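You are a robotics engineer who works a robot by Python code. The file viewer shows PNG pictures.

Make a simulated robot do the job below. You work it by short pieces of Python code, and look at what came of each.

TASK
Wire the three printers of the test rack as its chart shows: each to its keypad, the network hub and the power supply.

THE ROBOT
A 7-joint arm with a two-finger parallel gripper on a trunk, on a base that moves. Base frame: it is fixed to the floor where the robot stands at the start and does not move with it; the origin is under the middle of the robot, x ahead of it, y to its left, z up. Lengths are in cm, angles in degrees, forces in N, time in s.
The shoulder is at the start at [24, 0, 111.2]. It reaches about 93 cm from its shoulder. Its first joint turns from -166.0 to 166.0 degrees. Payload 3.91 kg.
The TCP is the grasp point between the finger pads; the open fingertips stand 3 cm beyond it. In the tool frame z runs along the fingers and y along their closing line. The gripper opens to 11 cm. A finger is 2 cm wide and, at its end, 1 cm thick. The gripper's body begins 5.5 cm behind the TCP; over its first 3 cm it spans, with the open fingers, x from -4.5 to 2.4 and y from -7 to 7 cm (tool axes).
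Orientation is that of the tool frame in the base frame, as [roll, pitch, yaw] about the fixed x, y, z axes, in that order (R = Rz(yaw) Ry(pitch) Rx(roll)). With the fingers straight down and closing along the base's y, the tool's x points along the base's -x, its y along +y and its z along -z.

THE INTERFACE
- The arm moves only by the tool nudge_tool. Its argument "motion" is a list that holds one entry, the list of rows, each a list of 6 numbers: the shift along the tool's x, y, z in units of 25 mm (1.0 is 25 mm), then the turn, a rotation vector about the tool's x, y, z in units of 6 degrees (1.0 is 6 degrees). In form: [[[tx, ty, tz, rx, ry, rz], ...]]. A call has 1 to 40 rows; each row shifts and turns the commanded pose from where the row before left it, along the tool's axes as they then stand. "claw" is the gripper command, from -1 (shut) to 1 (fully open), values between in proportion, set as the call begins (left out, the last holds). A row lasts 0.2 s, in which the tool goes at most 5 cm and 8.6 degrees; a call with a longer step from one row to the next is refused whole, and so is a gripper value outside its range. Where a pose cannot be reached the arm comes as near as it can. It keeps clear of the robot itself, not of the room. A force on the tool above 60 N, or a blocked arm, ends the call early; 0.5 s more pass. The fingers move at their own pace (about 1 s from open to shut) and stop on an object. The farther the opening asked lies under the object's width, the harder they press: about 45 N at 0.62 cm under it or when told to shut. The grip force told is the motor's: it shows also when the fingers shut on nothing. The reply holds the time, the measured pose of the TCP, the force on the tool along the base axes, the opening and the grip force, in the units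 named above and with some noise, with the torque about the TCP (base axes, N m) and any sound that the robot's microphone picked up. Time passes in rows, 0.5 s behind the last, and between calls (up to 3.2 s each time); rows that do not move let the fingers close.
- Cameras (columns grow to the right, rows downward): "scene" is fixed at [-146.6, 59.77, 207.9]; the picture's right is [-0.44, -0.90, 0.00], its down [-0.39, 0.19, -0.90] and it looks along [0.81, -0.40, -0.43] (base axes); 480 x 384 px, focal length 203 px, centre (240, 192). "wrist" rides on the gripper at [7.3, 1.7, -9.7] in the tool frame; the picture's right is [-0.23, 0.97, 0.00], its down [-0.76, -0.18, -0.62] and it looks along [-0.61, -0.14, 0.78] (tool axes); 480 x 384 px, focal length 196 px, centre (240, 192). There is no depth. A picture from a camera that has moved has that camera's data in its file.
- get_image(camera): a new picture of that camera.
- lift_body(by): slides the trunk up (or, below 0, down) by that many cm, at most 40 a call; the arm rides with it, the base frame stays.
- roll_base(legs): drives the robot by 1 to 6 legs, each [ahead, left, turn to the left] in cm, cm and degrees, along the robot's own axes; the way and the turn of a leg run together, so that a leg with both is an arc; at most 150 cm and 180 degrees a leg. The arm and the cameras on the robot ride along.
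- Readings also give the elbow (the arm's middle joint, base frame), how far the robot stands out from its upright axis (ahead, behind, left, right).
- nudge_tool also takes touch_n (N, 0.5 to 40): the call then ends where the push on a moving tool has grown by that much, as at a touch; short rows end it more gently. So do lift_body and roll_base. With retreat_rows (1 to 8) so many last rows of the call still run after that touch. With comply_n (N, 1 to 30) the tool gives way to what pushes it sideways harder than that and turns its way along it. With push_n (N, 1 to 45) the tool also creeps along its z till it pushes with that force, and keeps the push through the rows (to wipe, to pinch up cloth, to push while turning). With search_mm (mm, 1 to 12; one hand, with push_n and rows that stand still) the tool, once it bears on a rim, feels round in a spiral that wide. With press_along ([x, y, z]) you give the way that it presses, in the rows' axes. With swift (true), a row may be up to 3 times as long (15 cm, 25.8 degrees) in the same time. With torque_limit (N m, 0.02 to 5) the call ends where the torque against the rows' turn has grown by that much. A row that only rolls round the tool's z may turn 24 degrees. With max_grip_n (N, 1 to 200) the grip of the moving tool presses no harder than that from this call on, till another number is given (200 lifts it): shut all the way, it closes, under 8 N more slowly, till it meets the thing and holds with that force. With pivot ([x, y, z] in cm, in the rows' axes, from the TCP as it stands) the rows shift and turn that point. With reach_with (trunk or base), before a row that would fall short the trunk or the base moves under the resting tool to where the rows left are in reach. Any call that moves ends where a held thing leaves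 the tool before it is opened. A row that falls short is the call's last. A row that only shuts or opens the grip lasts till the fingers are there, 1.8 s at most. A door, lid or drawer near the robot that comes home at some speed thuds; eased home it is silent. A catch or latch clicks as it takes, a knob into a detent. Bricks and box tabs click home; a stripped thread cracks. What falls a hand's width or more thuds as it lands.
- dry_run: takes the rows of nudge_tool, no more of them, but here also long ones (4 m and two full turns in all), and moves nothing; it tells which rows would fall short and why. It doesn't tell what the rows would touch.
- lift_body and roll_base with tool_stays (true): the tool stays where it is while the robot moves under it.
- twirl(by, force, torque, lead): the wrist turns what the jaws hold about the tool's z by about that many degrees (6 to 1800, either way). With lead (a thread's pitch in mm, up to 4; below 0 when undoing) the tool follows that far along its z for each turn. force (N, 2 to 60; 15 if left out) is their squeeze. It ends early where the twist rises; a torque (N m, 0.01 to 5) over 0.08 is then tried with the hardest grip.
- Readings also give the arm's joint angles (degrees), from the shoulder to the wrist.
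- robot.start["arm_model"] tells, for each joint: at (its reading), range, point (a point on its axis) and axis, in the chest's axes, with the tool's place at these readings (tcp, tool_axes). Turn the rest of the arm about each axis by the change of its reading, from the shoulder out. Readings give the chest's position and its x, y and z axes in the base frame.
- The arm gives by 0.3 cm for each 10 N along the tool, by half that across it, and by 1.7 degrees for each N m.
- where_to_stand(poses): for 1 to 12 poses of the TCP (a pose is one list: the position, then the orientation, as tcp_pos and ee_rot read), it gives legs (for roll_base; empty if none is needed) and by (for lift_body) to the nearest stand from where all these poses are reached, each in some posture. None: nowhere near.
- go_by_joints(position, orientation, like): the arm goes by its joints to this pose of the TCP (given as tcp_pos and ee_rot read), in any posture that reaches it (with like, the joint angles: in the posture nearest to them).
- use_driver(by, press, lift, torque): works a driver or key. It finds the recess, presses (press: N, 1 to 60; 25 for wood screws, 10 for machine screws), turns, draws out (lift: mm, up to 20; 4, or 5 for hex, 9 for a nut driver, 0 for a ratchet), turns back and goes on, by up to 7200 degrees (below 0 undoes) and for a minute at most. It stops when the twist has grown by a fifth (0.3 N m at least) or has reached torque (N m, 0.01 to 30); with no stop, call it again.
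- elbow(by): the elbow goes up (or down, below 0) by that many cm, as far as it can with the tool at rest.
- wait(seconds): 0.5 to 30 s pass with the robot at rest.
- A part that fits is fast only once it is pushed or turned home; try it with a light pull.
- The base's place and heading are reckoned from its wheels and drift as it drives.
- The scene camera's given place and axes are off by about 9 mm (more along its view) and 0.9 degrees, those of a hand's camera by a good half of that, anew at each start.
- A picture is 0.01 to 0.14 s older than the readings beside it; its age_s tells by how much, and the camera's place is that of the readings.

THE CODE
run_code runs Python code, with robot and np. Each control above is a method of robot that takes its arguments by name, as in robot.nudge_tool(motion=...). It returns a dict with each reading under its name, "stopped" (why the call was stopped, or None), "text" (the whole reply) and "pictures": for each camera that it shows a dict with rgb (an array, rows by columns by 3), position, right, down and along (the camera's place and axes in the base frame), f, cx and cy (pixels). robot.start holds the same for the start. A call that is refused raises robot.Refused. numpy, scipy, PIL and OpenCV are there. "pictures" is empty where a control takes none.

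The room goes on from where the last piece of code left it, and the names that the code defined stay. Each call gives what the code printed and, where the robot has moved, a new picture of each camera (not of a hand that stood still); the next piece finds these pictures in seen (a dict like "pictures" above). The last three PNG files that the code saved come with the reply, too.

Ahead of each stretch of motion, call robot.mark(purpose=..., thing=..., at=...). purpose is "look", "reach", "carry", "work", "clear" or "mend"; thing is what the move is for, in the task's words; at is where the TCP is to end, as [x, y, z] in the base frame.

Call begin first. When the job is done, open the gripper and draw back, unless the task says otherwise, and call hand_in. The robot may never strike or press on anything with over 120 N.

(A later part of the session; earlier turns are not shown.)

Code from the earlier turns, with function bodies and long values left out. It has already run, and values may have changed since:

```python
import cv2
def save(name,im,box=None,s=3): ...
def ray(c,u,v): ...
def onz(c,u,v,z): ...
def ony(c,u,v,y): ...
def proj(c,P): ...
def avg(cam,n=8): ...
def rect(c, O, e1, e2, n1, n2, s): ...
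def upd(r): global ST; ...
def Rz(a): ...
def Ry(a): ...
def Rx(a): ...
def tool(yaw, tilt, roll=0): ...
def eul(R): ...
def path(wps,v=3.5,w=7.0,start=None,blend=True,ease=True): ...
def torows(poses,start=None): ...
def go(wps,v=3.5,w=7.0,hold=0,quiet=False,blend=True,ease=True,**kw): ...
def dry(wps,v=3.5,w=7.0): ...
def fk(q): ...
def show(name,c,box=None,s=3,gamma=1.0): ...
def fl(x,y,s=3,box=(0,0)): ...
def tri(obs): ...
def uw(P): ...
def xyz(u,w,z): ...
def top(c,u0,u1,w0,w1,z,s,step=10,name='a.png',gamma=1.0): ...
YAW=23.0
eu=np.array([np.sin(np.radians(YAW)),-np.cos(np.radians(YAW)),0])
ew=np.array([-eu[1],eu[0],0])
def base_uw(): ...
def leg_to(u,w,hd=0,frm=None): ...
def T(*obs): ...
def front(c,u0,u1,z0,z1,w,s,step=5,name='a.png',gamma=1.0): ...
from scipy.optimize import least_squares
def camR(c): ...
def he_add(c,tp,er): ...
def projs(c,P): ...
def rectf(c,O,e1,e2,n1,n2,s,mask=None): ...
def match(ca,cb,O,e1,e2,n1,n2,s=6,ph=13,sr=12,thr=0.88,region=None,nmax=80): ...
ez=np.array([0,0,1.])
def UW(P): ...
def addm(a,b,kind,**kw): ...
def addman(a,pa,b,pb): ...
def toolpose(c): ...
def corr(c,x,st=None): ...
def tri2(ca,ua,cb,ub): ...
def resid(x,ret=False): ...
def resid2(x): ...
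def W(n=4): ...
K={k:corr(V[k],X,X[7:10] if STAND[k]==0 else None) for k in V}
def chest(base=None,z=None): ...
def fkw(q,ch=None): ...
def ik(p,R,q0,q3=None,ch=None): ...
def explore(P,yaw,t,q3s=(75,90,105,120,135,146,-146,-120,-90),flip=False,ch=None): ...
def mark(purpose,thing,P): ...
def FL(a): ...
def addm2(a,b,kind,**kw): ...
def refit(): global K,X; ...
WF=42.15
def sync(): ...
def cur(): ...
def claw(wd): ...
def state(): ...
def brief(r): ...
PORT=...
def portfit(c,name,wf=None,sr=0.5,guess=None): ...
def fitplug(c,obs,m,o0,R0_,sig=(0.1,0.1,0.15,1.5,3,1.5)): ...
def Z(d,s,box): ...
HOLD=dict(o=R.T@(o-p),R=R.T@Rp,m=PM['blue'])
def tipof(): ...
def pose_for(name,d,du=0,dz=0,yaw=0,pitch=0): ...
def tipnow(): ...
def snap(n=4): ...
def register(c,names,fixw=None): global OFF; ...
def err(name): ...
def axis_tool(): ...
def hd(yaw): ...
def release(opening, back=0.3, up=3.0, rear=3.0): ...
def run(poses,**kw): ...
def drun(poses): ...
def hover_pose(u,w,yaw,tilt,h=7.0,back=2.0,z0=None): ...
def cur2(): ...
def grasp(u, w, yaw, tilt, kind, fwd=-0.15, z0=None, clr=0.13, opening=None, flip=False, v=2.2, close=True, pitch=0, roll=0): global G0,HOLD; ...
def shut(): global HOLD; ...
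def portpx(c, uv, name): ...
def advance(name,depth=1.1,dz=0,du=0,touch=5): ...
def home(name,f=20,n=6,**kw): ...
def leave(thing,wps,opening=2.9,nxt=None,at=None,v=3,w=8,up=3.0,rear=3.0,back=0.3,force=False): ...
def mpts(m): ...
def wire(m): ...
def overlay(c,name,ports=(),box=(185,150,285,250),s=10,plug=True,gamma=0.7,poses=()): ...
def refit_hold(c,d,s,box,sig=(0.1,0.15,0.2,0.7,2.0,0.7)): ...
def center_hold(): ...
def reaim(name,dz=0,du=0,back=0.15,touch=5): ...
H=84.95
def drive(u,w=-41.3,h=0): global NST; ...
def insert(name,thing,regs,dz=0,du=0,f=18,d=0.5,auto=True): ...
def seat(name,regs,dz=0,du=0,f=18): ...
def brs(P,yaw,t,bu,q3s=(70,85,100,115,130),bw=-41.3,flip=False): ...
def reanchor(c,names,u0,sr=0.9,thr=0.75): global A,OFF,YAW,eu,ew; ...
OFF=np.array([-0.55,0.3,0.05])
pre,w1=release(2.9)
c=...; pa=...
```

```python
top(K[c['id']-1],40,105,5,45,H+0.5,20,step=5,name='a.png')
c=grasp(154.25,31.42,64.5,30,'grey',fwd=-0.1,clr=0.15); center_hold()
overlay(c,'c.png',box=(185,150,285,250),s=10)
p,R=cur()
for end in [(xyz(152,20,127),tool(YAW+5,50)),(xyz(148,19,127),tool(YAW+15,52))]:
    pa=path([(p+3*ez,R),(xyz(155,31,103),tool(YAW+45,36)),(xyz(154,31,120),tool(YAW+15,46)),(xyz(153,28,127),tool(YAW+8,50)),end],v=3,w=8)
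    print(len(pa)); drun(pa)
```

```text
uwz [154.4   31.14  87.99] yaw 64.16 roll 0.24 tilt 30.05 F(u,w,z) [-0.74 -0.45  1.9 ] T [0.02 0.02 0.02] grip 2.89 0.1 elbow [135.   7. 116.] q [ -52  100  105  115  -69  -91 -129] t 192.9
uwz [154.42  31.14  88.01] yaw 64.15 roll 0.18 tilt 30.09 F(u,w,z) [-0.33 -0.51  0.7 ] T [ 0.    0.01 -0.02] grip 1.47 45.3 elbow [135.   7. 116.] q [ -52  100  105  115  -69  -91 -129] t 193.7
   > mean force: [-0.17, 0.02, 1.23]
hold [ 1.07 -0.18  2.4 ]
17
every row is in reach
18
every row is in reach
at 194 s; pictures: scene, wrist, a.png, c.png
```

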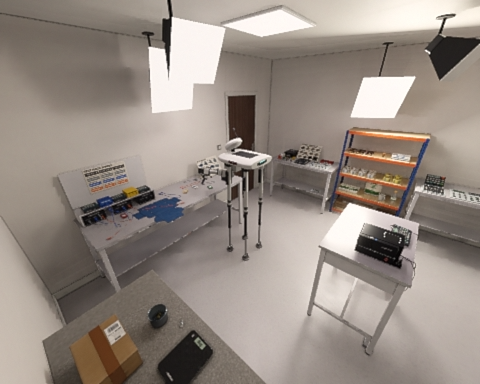

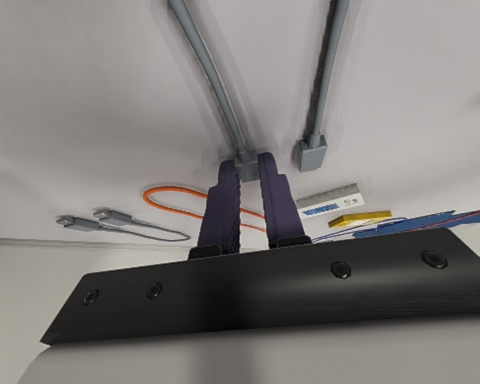

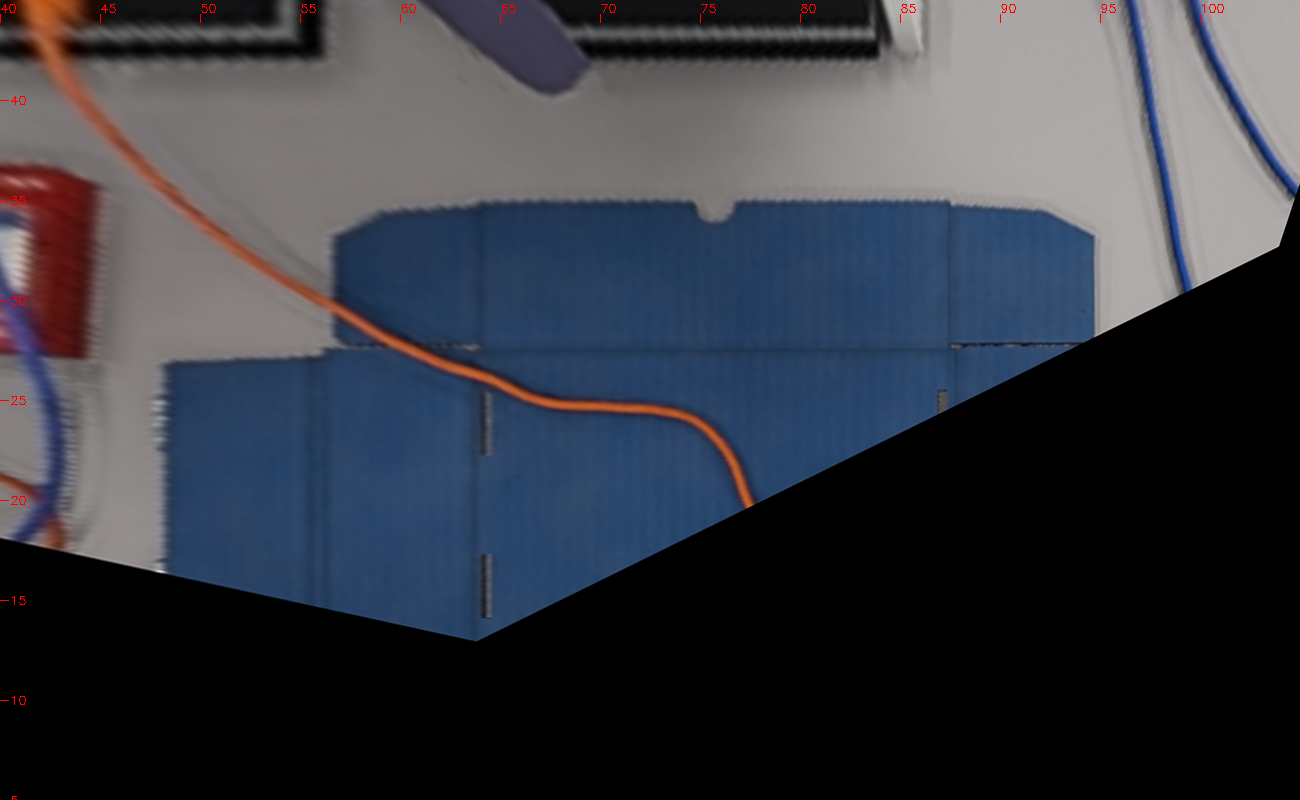

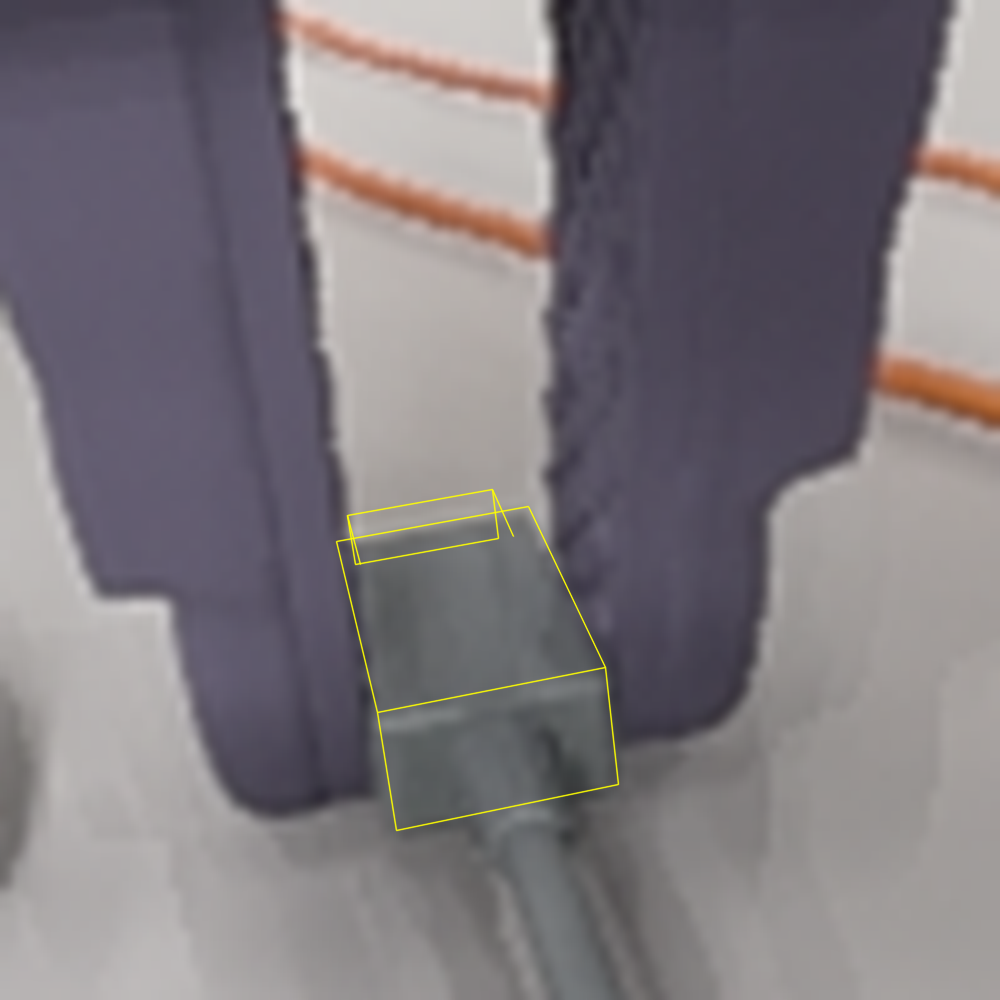

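```python
refit_hold(c,dict(TFR=(523,508),TRR=(606,677),TRL=(378,722),BRL=(396,834),BRR=(618,790)),10,(185,150),sig=(0.1,0.05,0.15,0.5,1.0,0.5))
Sb=avg('scene',10)
p,R=cur()
pa=path([(p+3*ez,R),(xyz(155,31,103),tool(YAW+45,36)),(xyz(154,31,120),tool(YAW+20,46)),(xyz(153,29,128),tool(YAW+15,50)),(xyz(149,19.5,128),tool(YAW+15,52))],v=2.5,w=8)
if drun(pa):
    mark('carry','grey keypad plug to printer B KEYPAD',pose_for('Bk',-0.95)[0])
    r=run(pa); c=snap(); show('a.png',c)
    S=avg('scene',10); save('b.png',np.hstack([Sb['rgb'][140:205,175:235],S['rgb'][140:205,175:235]]),None,12)
```

```text
fit d(f,l,v,roll,pitch-down,yaw) [-0.    0.01 -0.05 -0.02 -0.6   0.2 ] res px [-0.4 -0.2  0.1  0.3  0.1  0.2 -0.  -0.3  0.1 -0.1]
hold [ 1.1  -0.03  2.44] tilt for level plug 29.5 side 0.2
every row is in reach
uwz [148.86  19.53 128.16] yaw 15.15 roll -0.15 tilt 51.92 F(u,w,z) [-0.58 -0.08 -0.2 ] T [-0.    0.02  0.  ] grip 1.47 44.5 elbow [127. -14. 122.] q [-87 104  38 129 -88 -96 -61] t 198.6
at 209 s; pictures: scene, wrist, a.png, b.png
```

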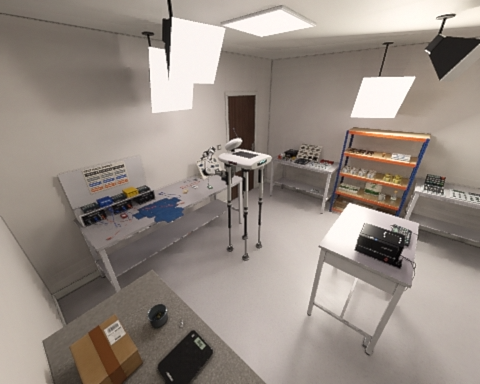

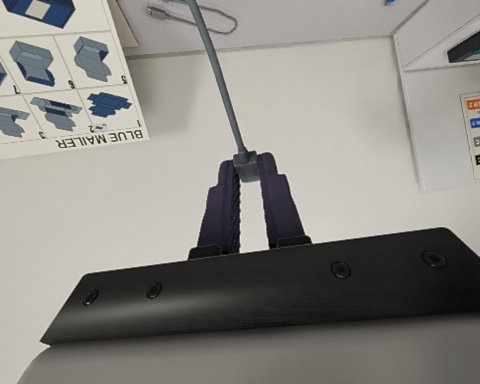

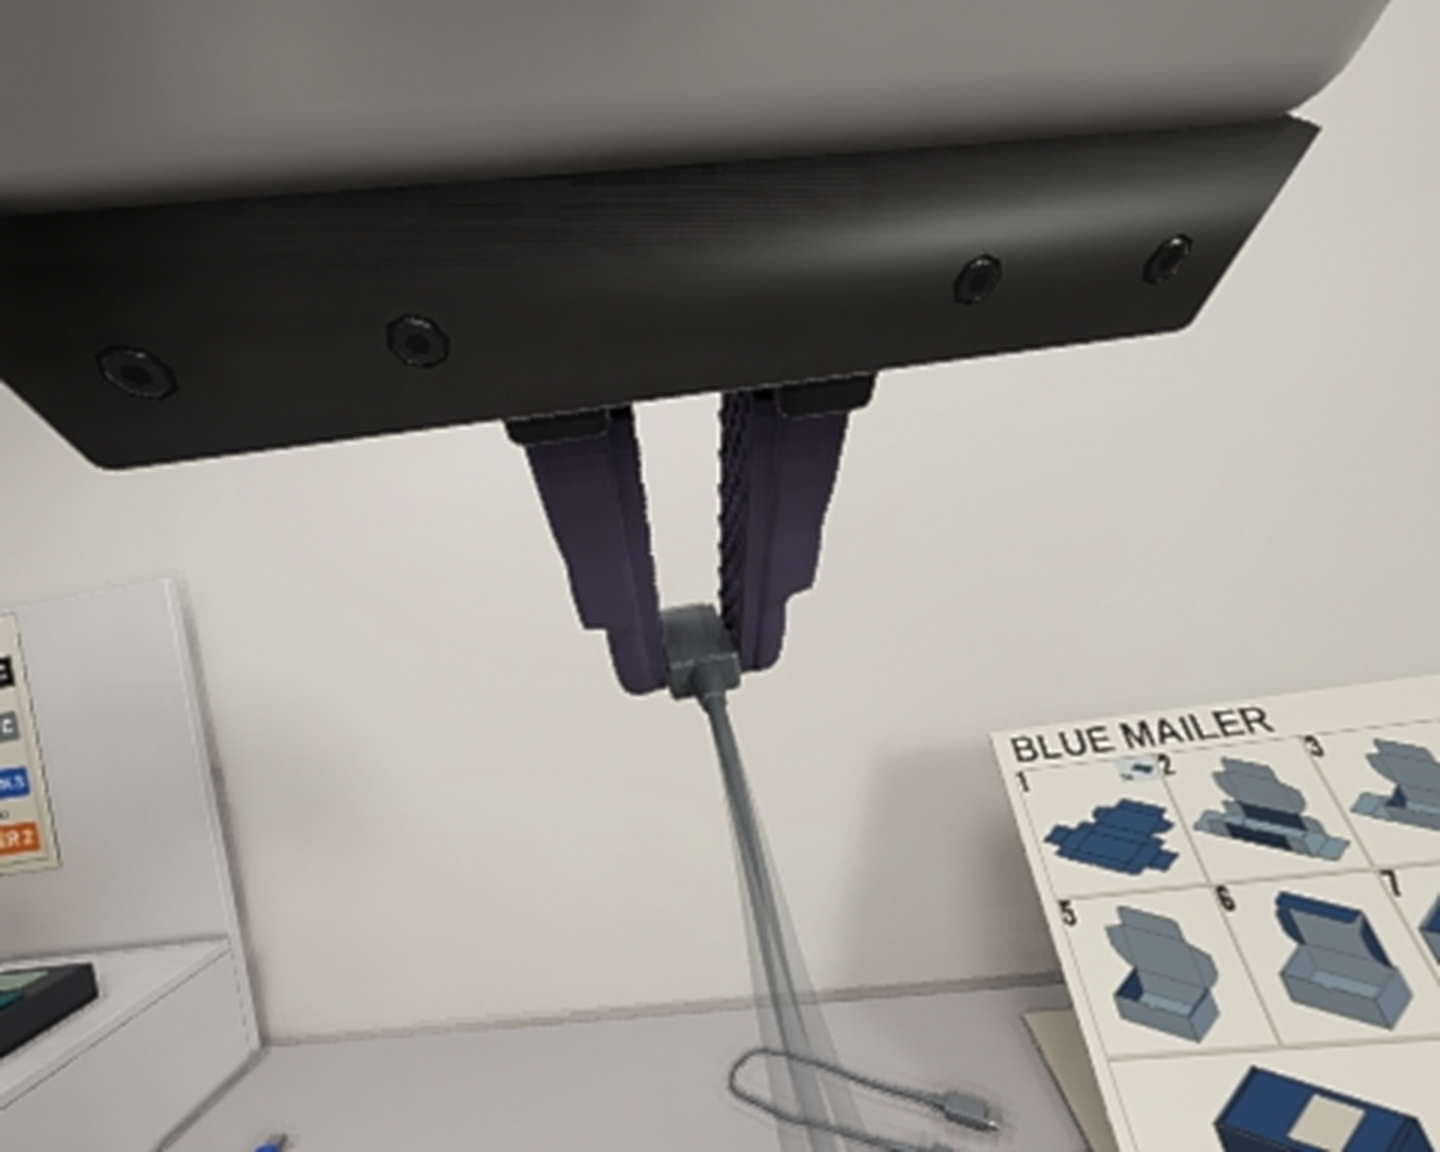

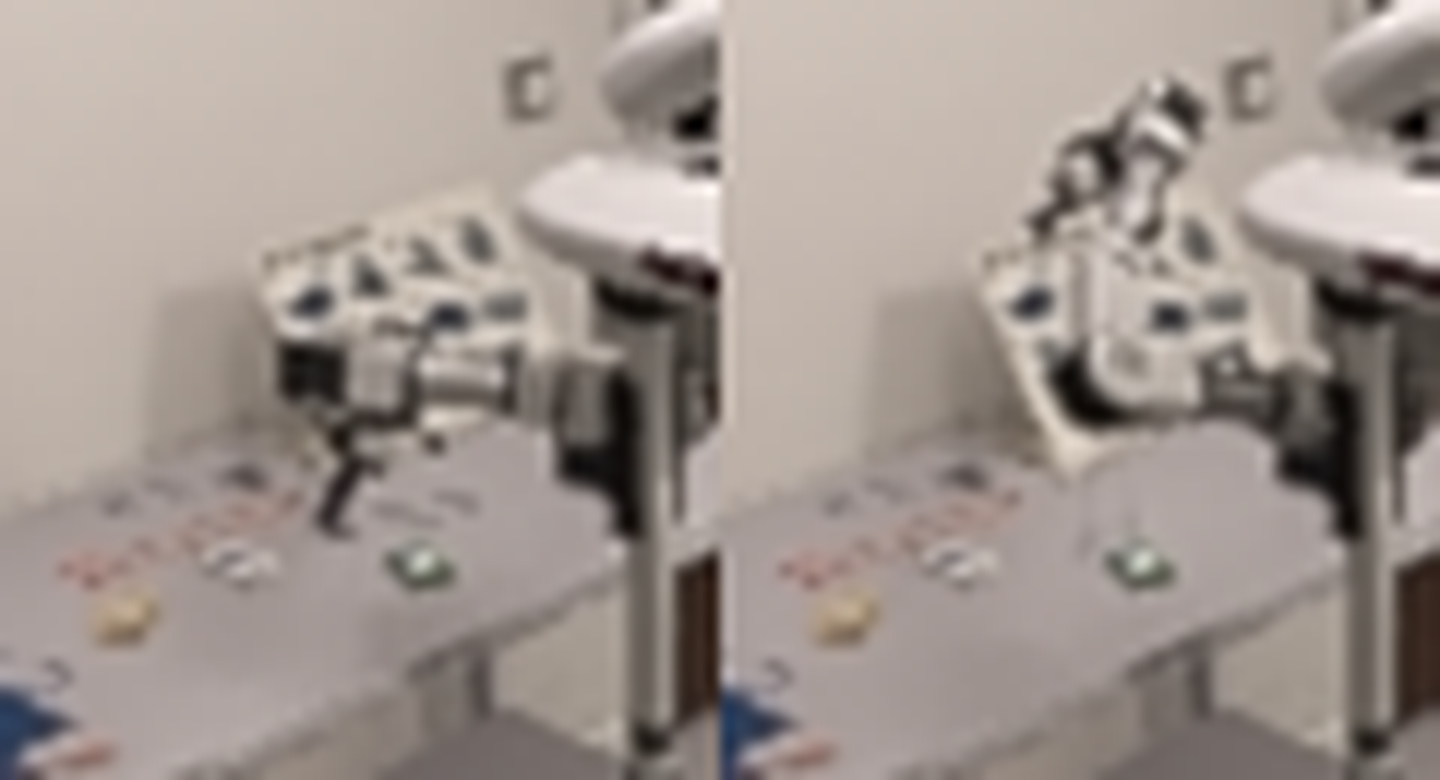

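```python
drive(79)
fr=[]
for i in range(6):
    r=robot.get_image(camera='wrist'); fr.append(r['pictures']['wrist']['rgb'][::-1,::-1][200:,190:330])
save('a.png',np.hstack(fr),None,2)
fr=[]
for i in range(4):
    r=robot.get_image(camera='scene'); fr.append(r['pictures']['scene']['rgb'][150:235,125:175])
save('b.png',np.hstack(fr),None,8); print(r['text'])
```

```text
uwz [ 66.89  19.11 128.13] yaw 15.19 roll -0.18 tilt 51.93 F(u,w,z) [ 0.37 -0.16 -0.7 ] T [ 0.04 -0.01  0.01] grip 1.47 44.4 elbow [ 45. -14. 123.] q [-86 104  38 129 -88 -96 -61] t 219.4
base [ 78.99 -41.51   0.04]
taken
at 227 s; pictures: scene, wrist, a.png, b.png
```

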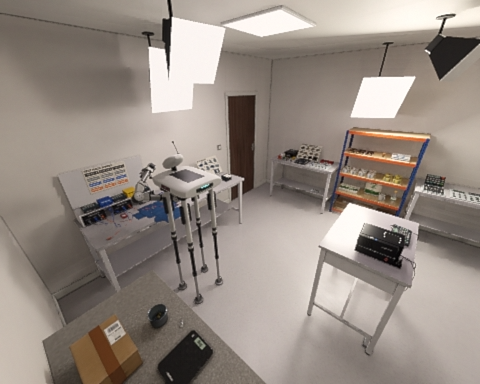

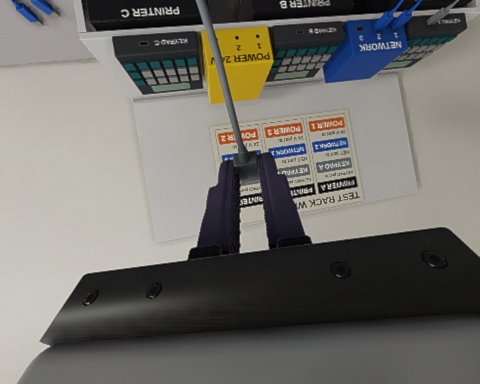

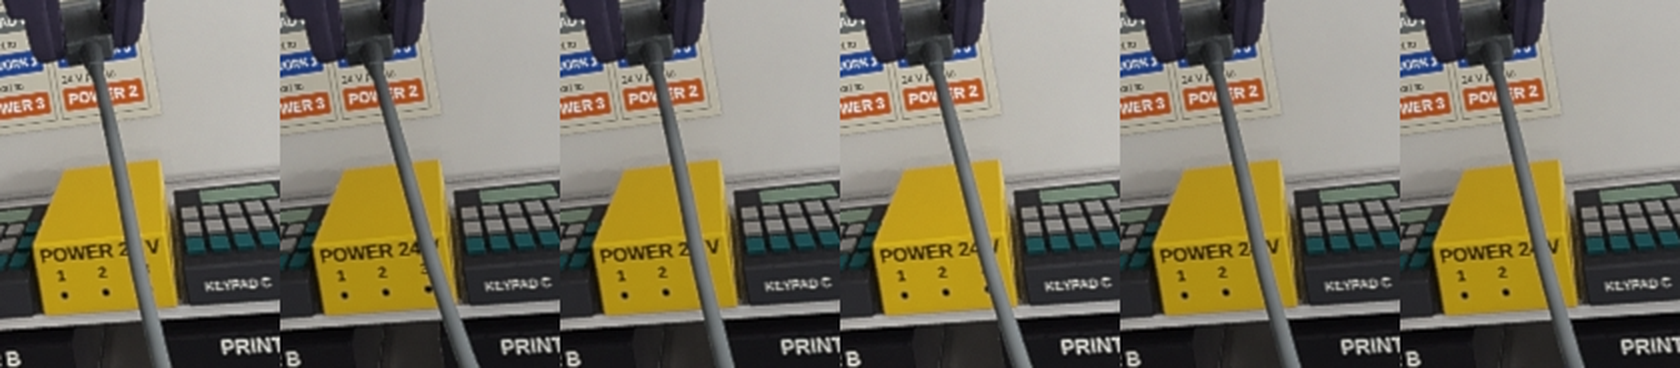

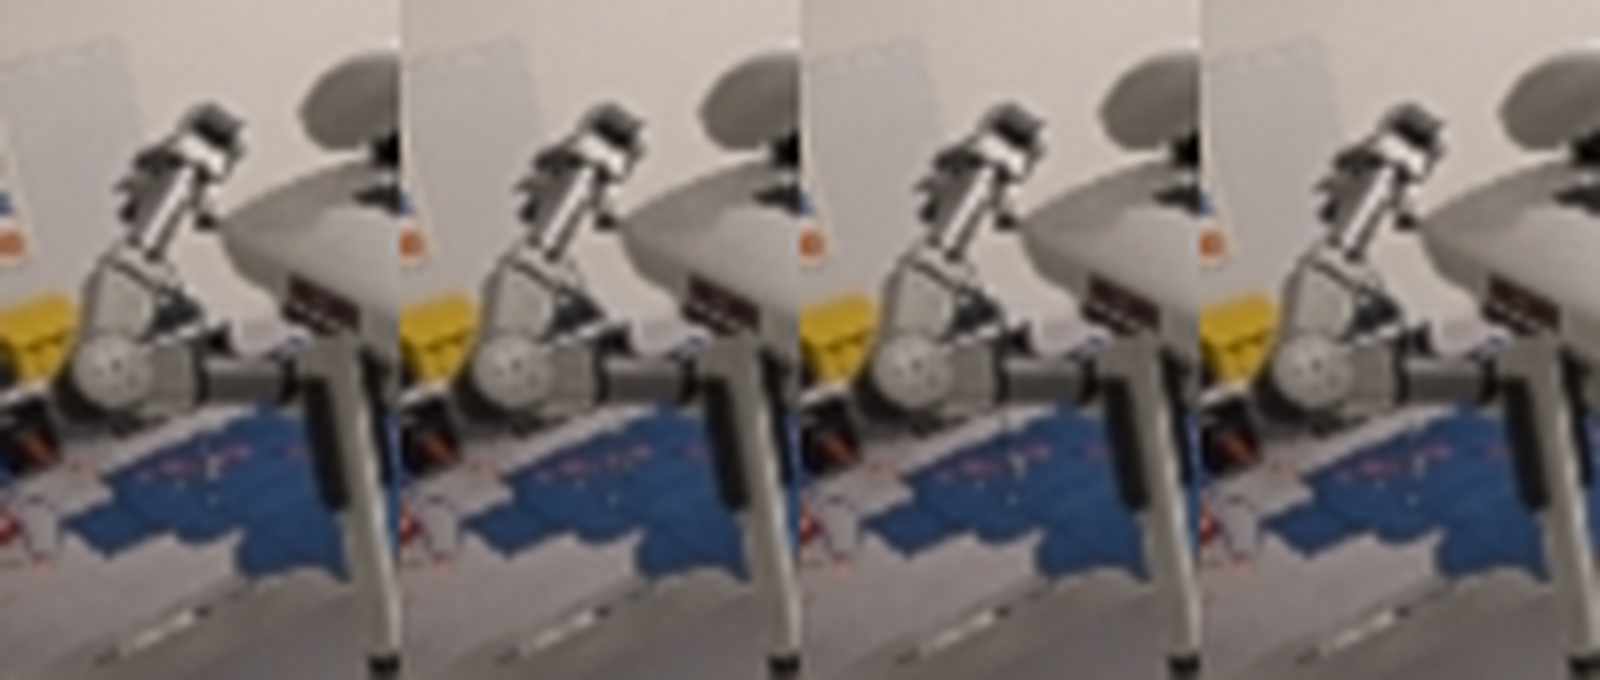

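```python
P1,R1=pose_for('Bk',3.0)
pa=path([(xyz(66.3,22,122.5),tool(YAW+15,48)),(xyz(63.5,29,115),tool(YAW+20,40))],v=1.5,w=8,ease=False)
pa+=path([(xyz(53,31,108),tool(YAW+25,33)),(xyz(43,31,98),tool(YAW+8,30)),(P1-1.5*ew+0.6*ez,R1),(P1,R1)],v=2.4,w=8,start=pa[-1])
print(len(pa))
if drun(pa):
    r=run(pa); c=snap(); show('b.png',c)
    for n in('Bk','Ck'): print(n,portfit(c,n,sr=0.9))
    overlay(c,'a.png',['Bk'])
    S=avg('scene',6); top(S,35,110,-8,44,H+0.7,16,step=5,name='c.png');
```

```text
28
every row is in reach
uwz [40.14 35.35 92.74] yaw -0.11 roll -0.08 tilt 29.73 F(u,w,z) [-0.39  0.6  -0.4 ] T [-0.05 -0.01  0.01] grip 1.47 45.0 elbow [ 44. -10. 105.] q [-83  79  78  85 -79 -71   1] t 232.7
Bk [40.46 89.62  0.64]
Ck [68.8  89.62  0.45]
at 233 s; pictures: scene, wrist, b.png, a.png, c.png
```

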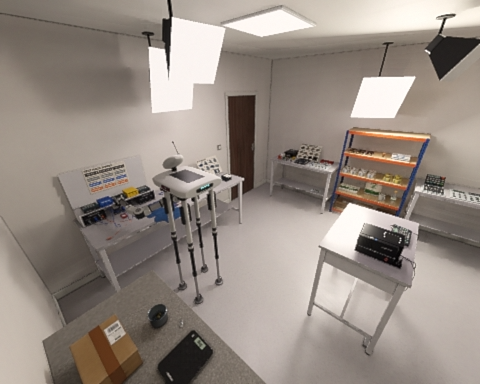

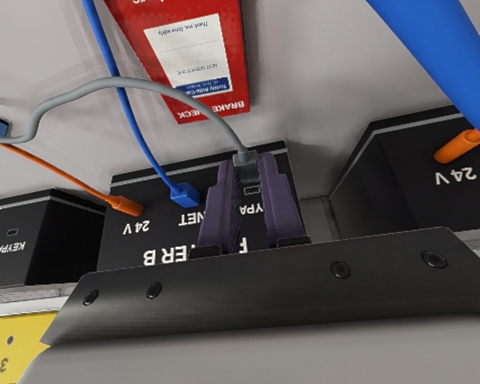

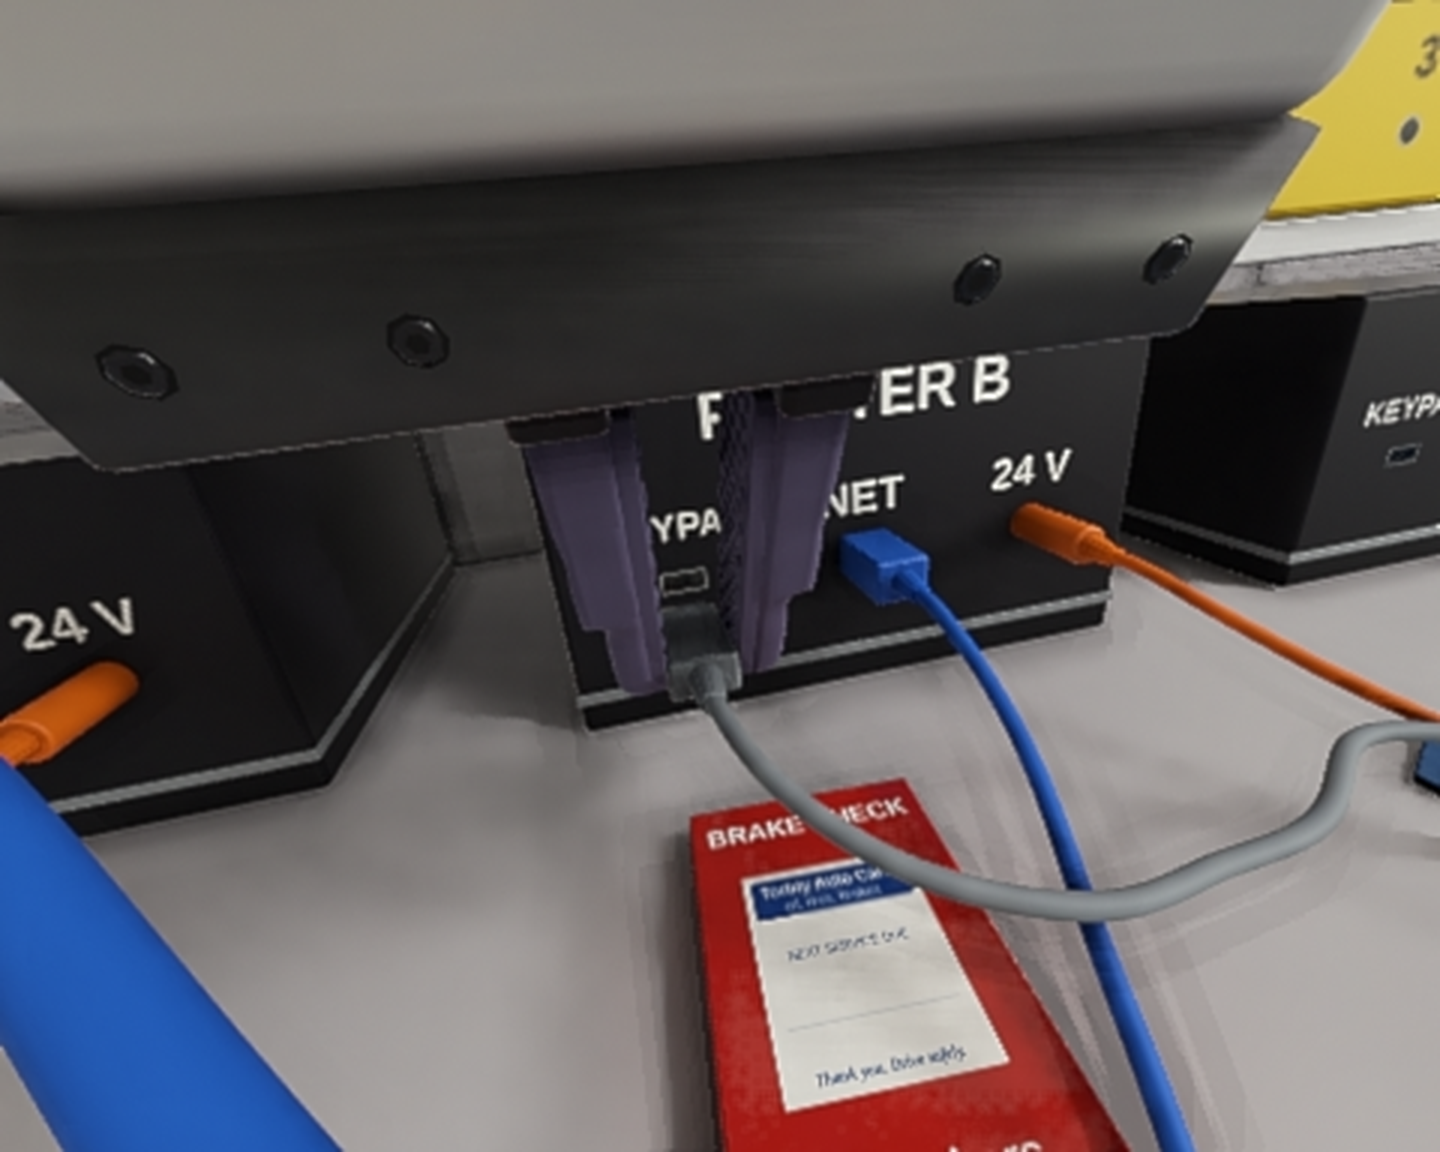

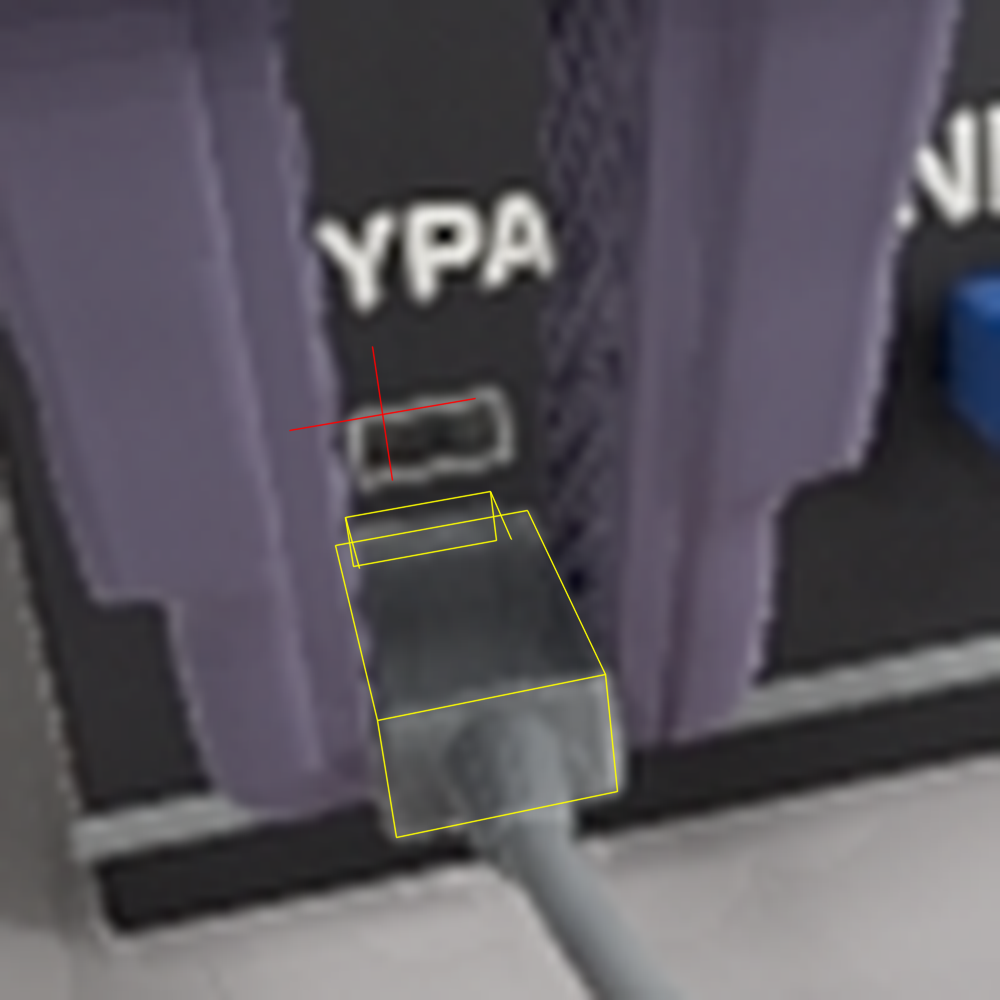

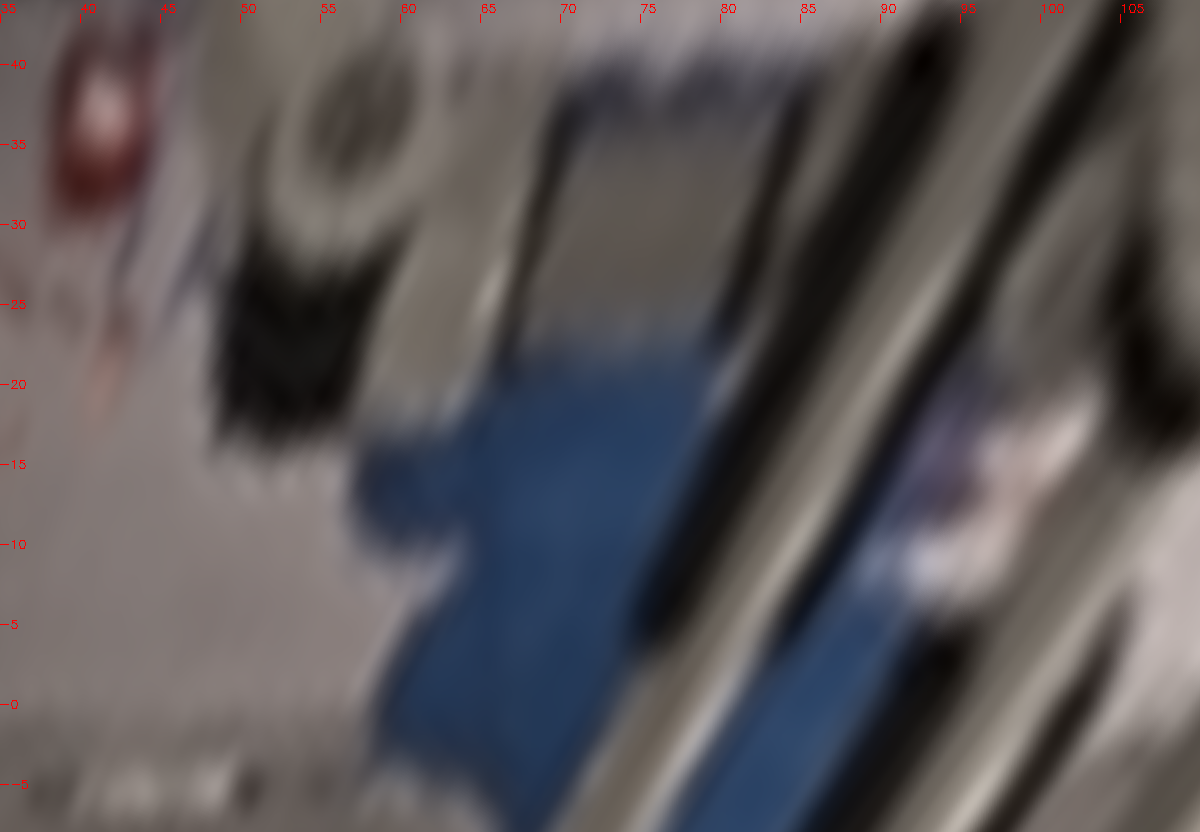

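```python
eu0=np.array([np.sin(np.radians(23)),-np.cos(np.radians(23)),0]); ew0=np.array([-eu0[1],eu0[0],0]); A0=np.array([108.37,55.09,0])-84*eu0-45*ew0
ONES=np.ones((384,480),np.uint8); SS=14
def gray(g): return np.sqrt(np.clip(g,0,None)).mean(2).astype(np.float32)
LM=[]
for pc in(18.1,46.1,74.1):
    LM+=[(pc-7.2,91.6,1.5,0.9),(pc-4.8,91.6,1.5,0.9),(pc,91.6,1.8,0.9),(pc+6,91.6,1.9,0.9),(pc-3.4,94.7,1.9,1.0),(pc,94.7,1.6,1.0),(pc+3.4,94.7,1.9,1.0)]
for pc in(18.1,46.1,74.1): LM+=[(pc-4.2,100.1,1.6,0.8),(pc-1.6,100.1,1.4,0.8)]
LM+=[(32.1,102.1,0.9,0.9),(35.9,102.1,0.9,0.9),(30.5,104,1.8,1.0),(34.5,104,2.2,1.0)]
TPL=[]
def mk_tpl(cref,frame,L,off=(0,0,0),mask=None):
    A_,eu_,ew_=frame
    for u,z,hw,hh in L:
        O=A_+(u-hw+off[0])*eu_+(WF+off[1])*ew_; O=np.array([O[0],O[1],z+hh+off[2]])
        g,m,_=rectf(cref,O,eu_,-ez,2*hw+0.01,2*hh+0.01,SS,mask)
        if m.min()>0: TPL.append((u,z,hw,hh,cv2.GaussianBlur(gray(g),(0,0),0.8)))
mk_tpl(K[5],(A0,eu0,ew0),LM,off=(0,0,0.0)); print(len(TPL),len(LM))
def lmobs(c,sr=0.6,thr=0.86,near=None,rad=30):
    obs=[]
    for u,z,hw,hh,t in TPL:
        if near is not None and abs(u-near)>rad: continue
        O=xyz(u-hw-sr+OFF[0],WF+OFF[1],z+hh+sr+OFF[2])
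        g,m,_=rectf(c,O,eu,-ez,2*(hw+sr)+0.01,2*(hh+sr)+0.01,SS,ONES)
        if m.mean()<0.9: continue
        n=cv2.matchTemplate(cv2.GaussianBlur(gray(g),(0,0),1.5),t,cv2.TM_CCOEFF_NORMED); iy,ix=np.unravel_index(n.argmax(),n.shape)
        if n[iy,ix]<thr or min(ix,iy)<1 or ix>n.shape[1]-2 or iy>n.shape[0]-2: continue
        sub=lambda v,i: i+0.5*(v[i-1]-v[i+1])/(v[i-1]-2*v[i]+v[i+1])
        du=sub(n[iy],ix)/SS-sr; dz=sr-sub(n[:,ix],iy)/SS
        obs.append(((u,z),proj(c,xyz(u+OFF[0]+du,WF+OFF[1],z+OFF[2]+dz)),0.35))
    return obs
def register(c,names=(),fixw=None,sr=0.5,its=1):
    global OFF
    un=tipnow()[0] if HOLD else uw(c['position'])[0]
    for it in range(its):
        obs=lmobs(c,sr=sr if it==0 else 0.4,near=un); nl=len(obs)
        for n in names:
            f=portfit(c,n,wf=WF+OFF[1],sr=sr if it==0 else 0.4,guess=(PORT[n][0]+OFF[0],PORT[n][1]+OFF[2]))
            if f[2]>0.8: obs.append((PORT[n],proj(c,xyz(f[0],WF+OFF[1],f[1])),0.25))
        if not obs: print('NO LANDMARKS'); return
        o0=OFF.copy(); sw=0.5 if fixw is None else fixw
        def P(q,x): return xyz(q[0]+x[0],WF+x[1]+(q[0]-un)*x[3]/57.3,q[1]+x[2]+(q[0]-un)*x[4]/57.3)
        f=lambda x: np.r_[np.concatenate([(proj(c,P(q,x))-uv)/sg for q,uv,sg in obs]),(x-np.r_[o0,0,0])/np.array([1,sw,1,0.25,0.15])]
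        s=least_squares(f,np.r_[o0,0,0],loss='soft_l1'); OFF=s.x[:3]
    print('OFF',s.x,'n',nl,len(obs)-nl,'rms px %.2f'%np.sqrt(np.mean((s.fun[:-5]*0.3)**2)))
OFF=np.array([0.35,-0.5,0.0]); register(c,['Ck','P3'],sr=0.8,its=3); print(err('Bk')); overlay(c,'a.png',['Bk'])
```

```text
27 31
OFF [ 0.5  -0.4  -0.1  -0.25  0.04] n 3 2 rms px 0.22
[-0.43 -2.54  0.32]
at 233 s; pictures: a.png
```

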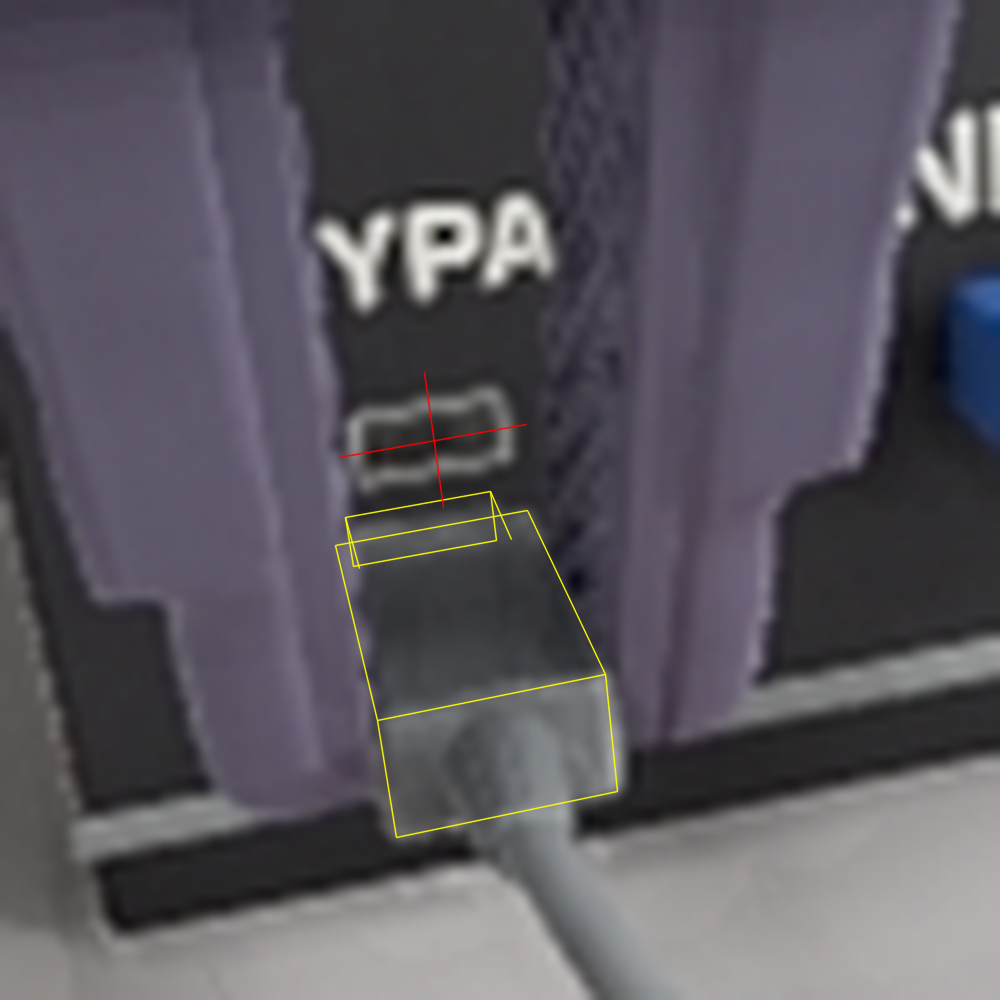

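```python
for u,z,hw,hh,t in list(TPL):
    if abs(u-52.1)<.01 and z<92: TPL.append((24.1,z,hw,hh,t))
register(c,['Ck','P3'],its=2); portpx(c,fl(431,438,10,(185,150)),'Bk')
refit_hold(c,dict(tTR=(492,501),TRR=(606,677),TRL=(378,722),BRL=(396,836),BRR=(618,790)),10,(185,150),sig=(0.1,0.05,0.1,0.5,1.0,0.5))
c=insert('Bk','grey keypad plug into printer B KEYPAD',['Ck','P3'],dz=0.02)
```

```text
OFF [ 0.5  -0.4  -0.1  -0.25  0.04] n 3 2 rms px 0.22
OFF [ 0.49 -0.4  -0.07]
fit d(f,l,v,roll,pitch-down,yaw) [ 0.02 -0.01 -0.02  0.05  0.76 -0.02] res px [ 0.1  0.4  0.1  0.1 -0.   0.1 -0.1 -0.3  0.  -0.3]
hold [ 1.1  -0.04  2.47] tilt for level plug 30.2 side 0.2
OFF [ 0.47 -0.38  0.09  0.03  0.01] n 2 0 rms px 0.05
near [ 0.13 -0.58  0.02]
uwz [40.34 38.14 92.51] yaw -0.58 roll -0.19 tilt 30.47 F(u,w,z) [-0.33  1.77  1.1 ] T [ 0.08 -0.02 -0.02] grip 1.47 45.1 elbow [ 45.  -8. 105.] q [-79  80  78  80 -79 -69   2] t 235.3
stopped in row 5: the force on the tool  []
OFF [ 0.35 -0.4  -0.02 -0.05 -0.03] n 3 0 rms px 0.09
touch [-0.04  0.3  -0.01]
uwz [40.3  38.71 92.68] yaw -0.46 roll -0.46 tilt 29.61 F(u,w,z) [  3.42 -16.15   1.1 ] T [-0.41 -0.15 -0.04] grip 1.47 45.1 elbow [ 45.  -7. 105.] q [-77  80  78  77 -79 -70   3] t 236.8
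   > mean force: [-7.32, -5.58, 1.77]
   > heard: snap
err [-0.07  0.82  0.1 ]
OFF [ 0.31 -0.44  0.09 -0.07 -0.03] n 3 0 rms px 0.14
home [-0.03  0.87 -0.02]
at 237 s; pictures: scene, wrist, b.png, a.png
```

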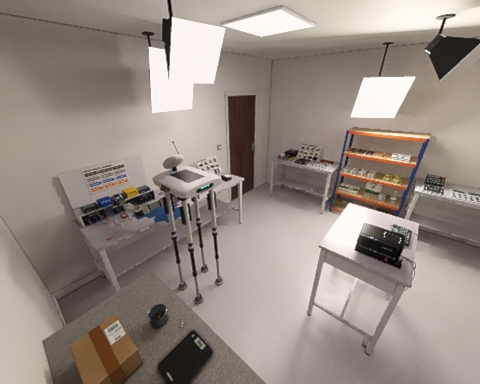

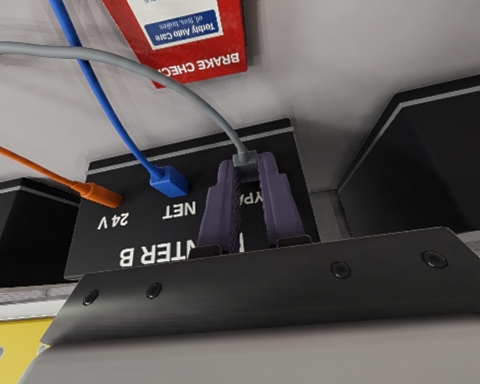

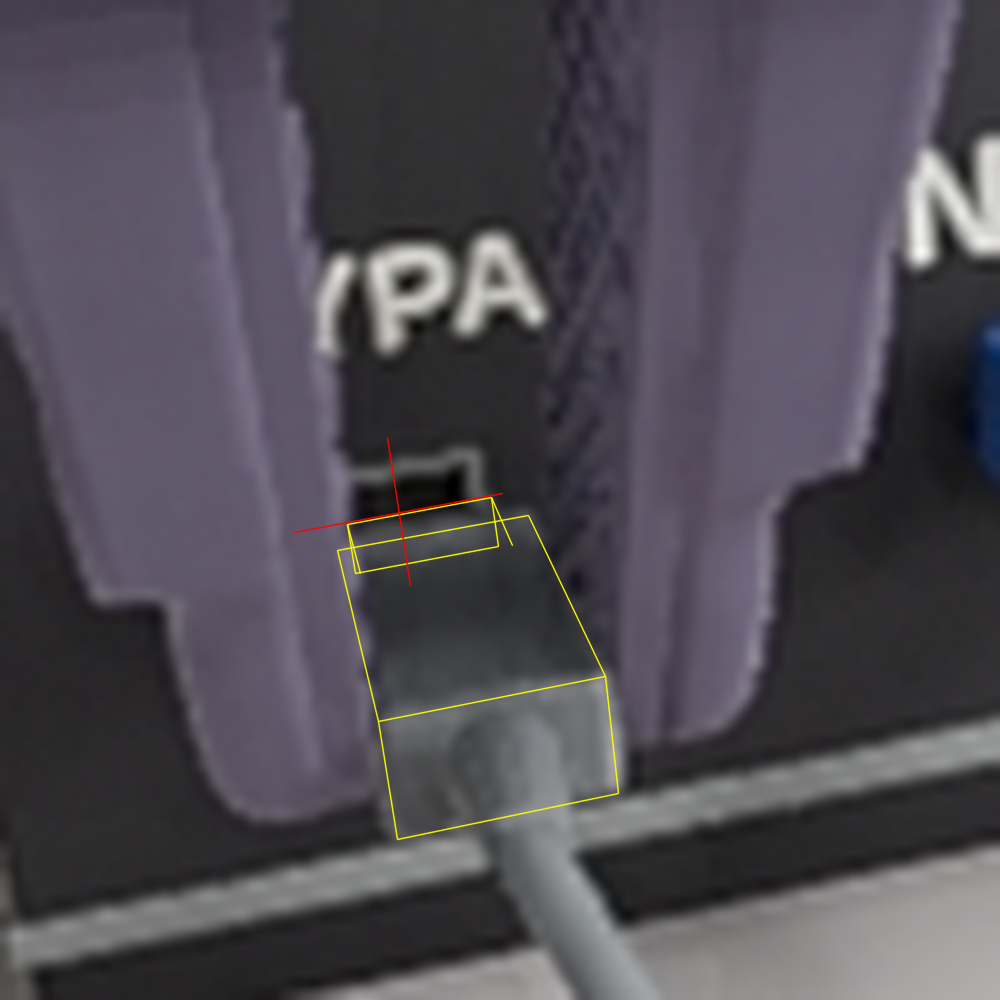

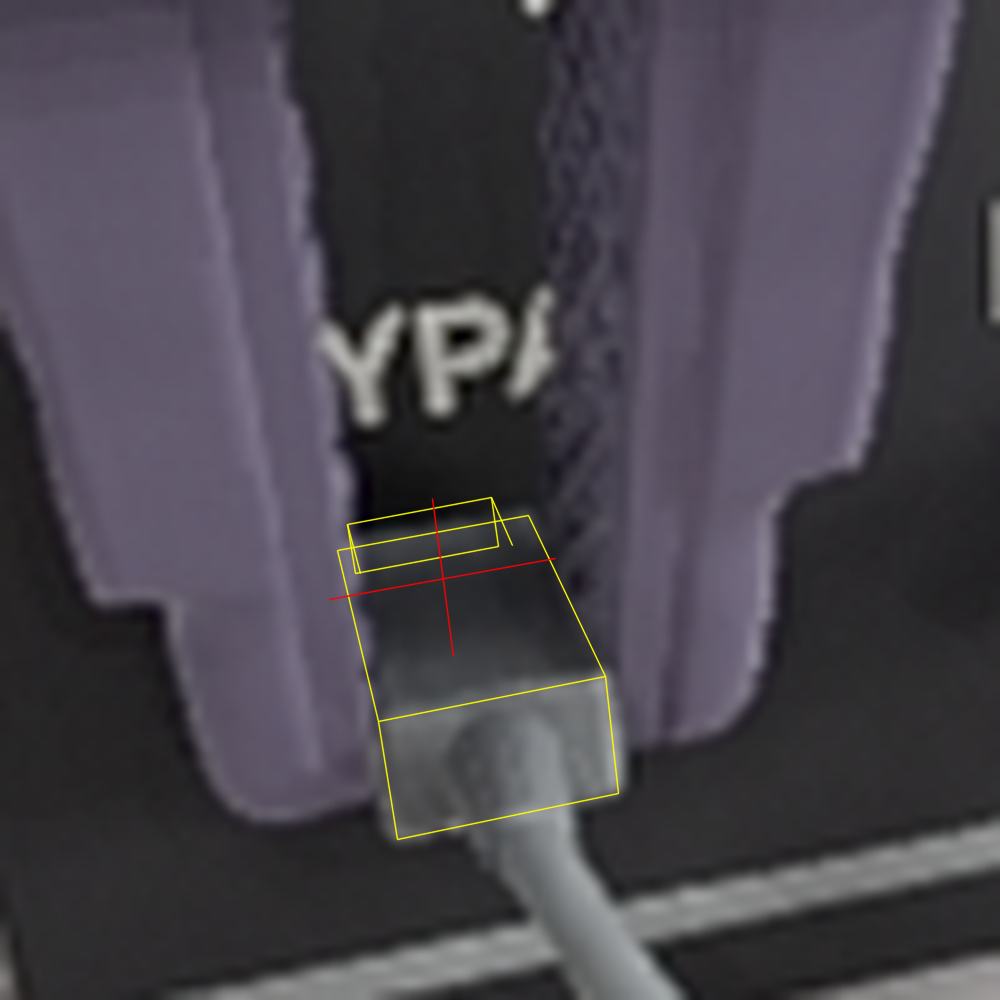

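```python
c=leave('grey keypad plug at printer B',[(xyz(48,30,102),tool(YAW-25,22)),(xyz(63,21,99),tool(YAW-115,17))],nxt='free plug of the grey keypad cable B',at=xyz(68,18,88.5),v=3.5)
if c: show('a.png',c); top(c,52,82,5,35,H+1.1,36,step=2,name='b.png')
```

```text
every row is in reach
uwz [41.47 35.51 96.05] yaw -2.42 roll 0.43 tilt 29.56 F(u,w,z) [-0.1 -0.5 -0.1] T [0.01 0.01 0.02] grip 2.89 0.0 elbow [ 44. -10. 106.] q [-83  81  76  86 -80 -74   2] t 238.4
uwz [63.03 20.93 99.01] yaw -115.37 roll -0.09 tilt 17.46 F(u,w,z) [-0.43  0.51  0.5 ] T [-0.01 -0.02  0.02] grip 2.89 0.1 elbow [ 44.  -9. 111.] q [ -82   88   78  110 -110 -101   84] t 242.1
at 242 s; pictures: scene, wrist, a.png, b.png
```

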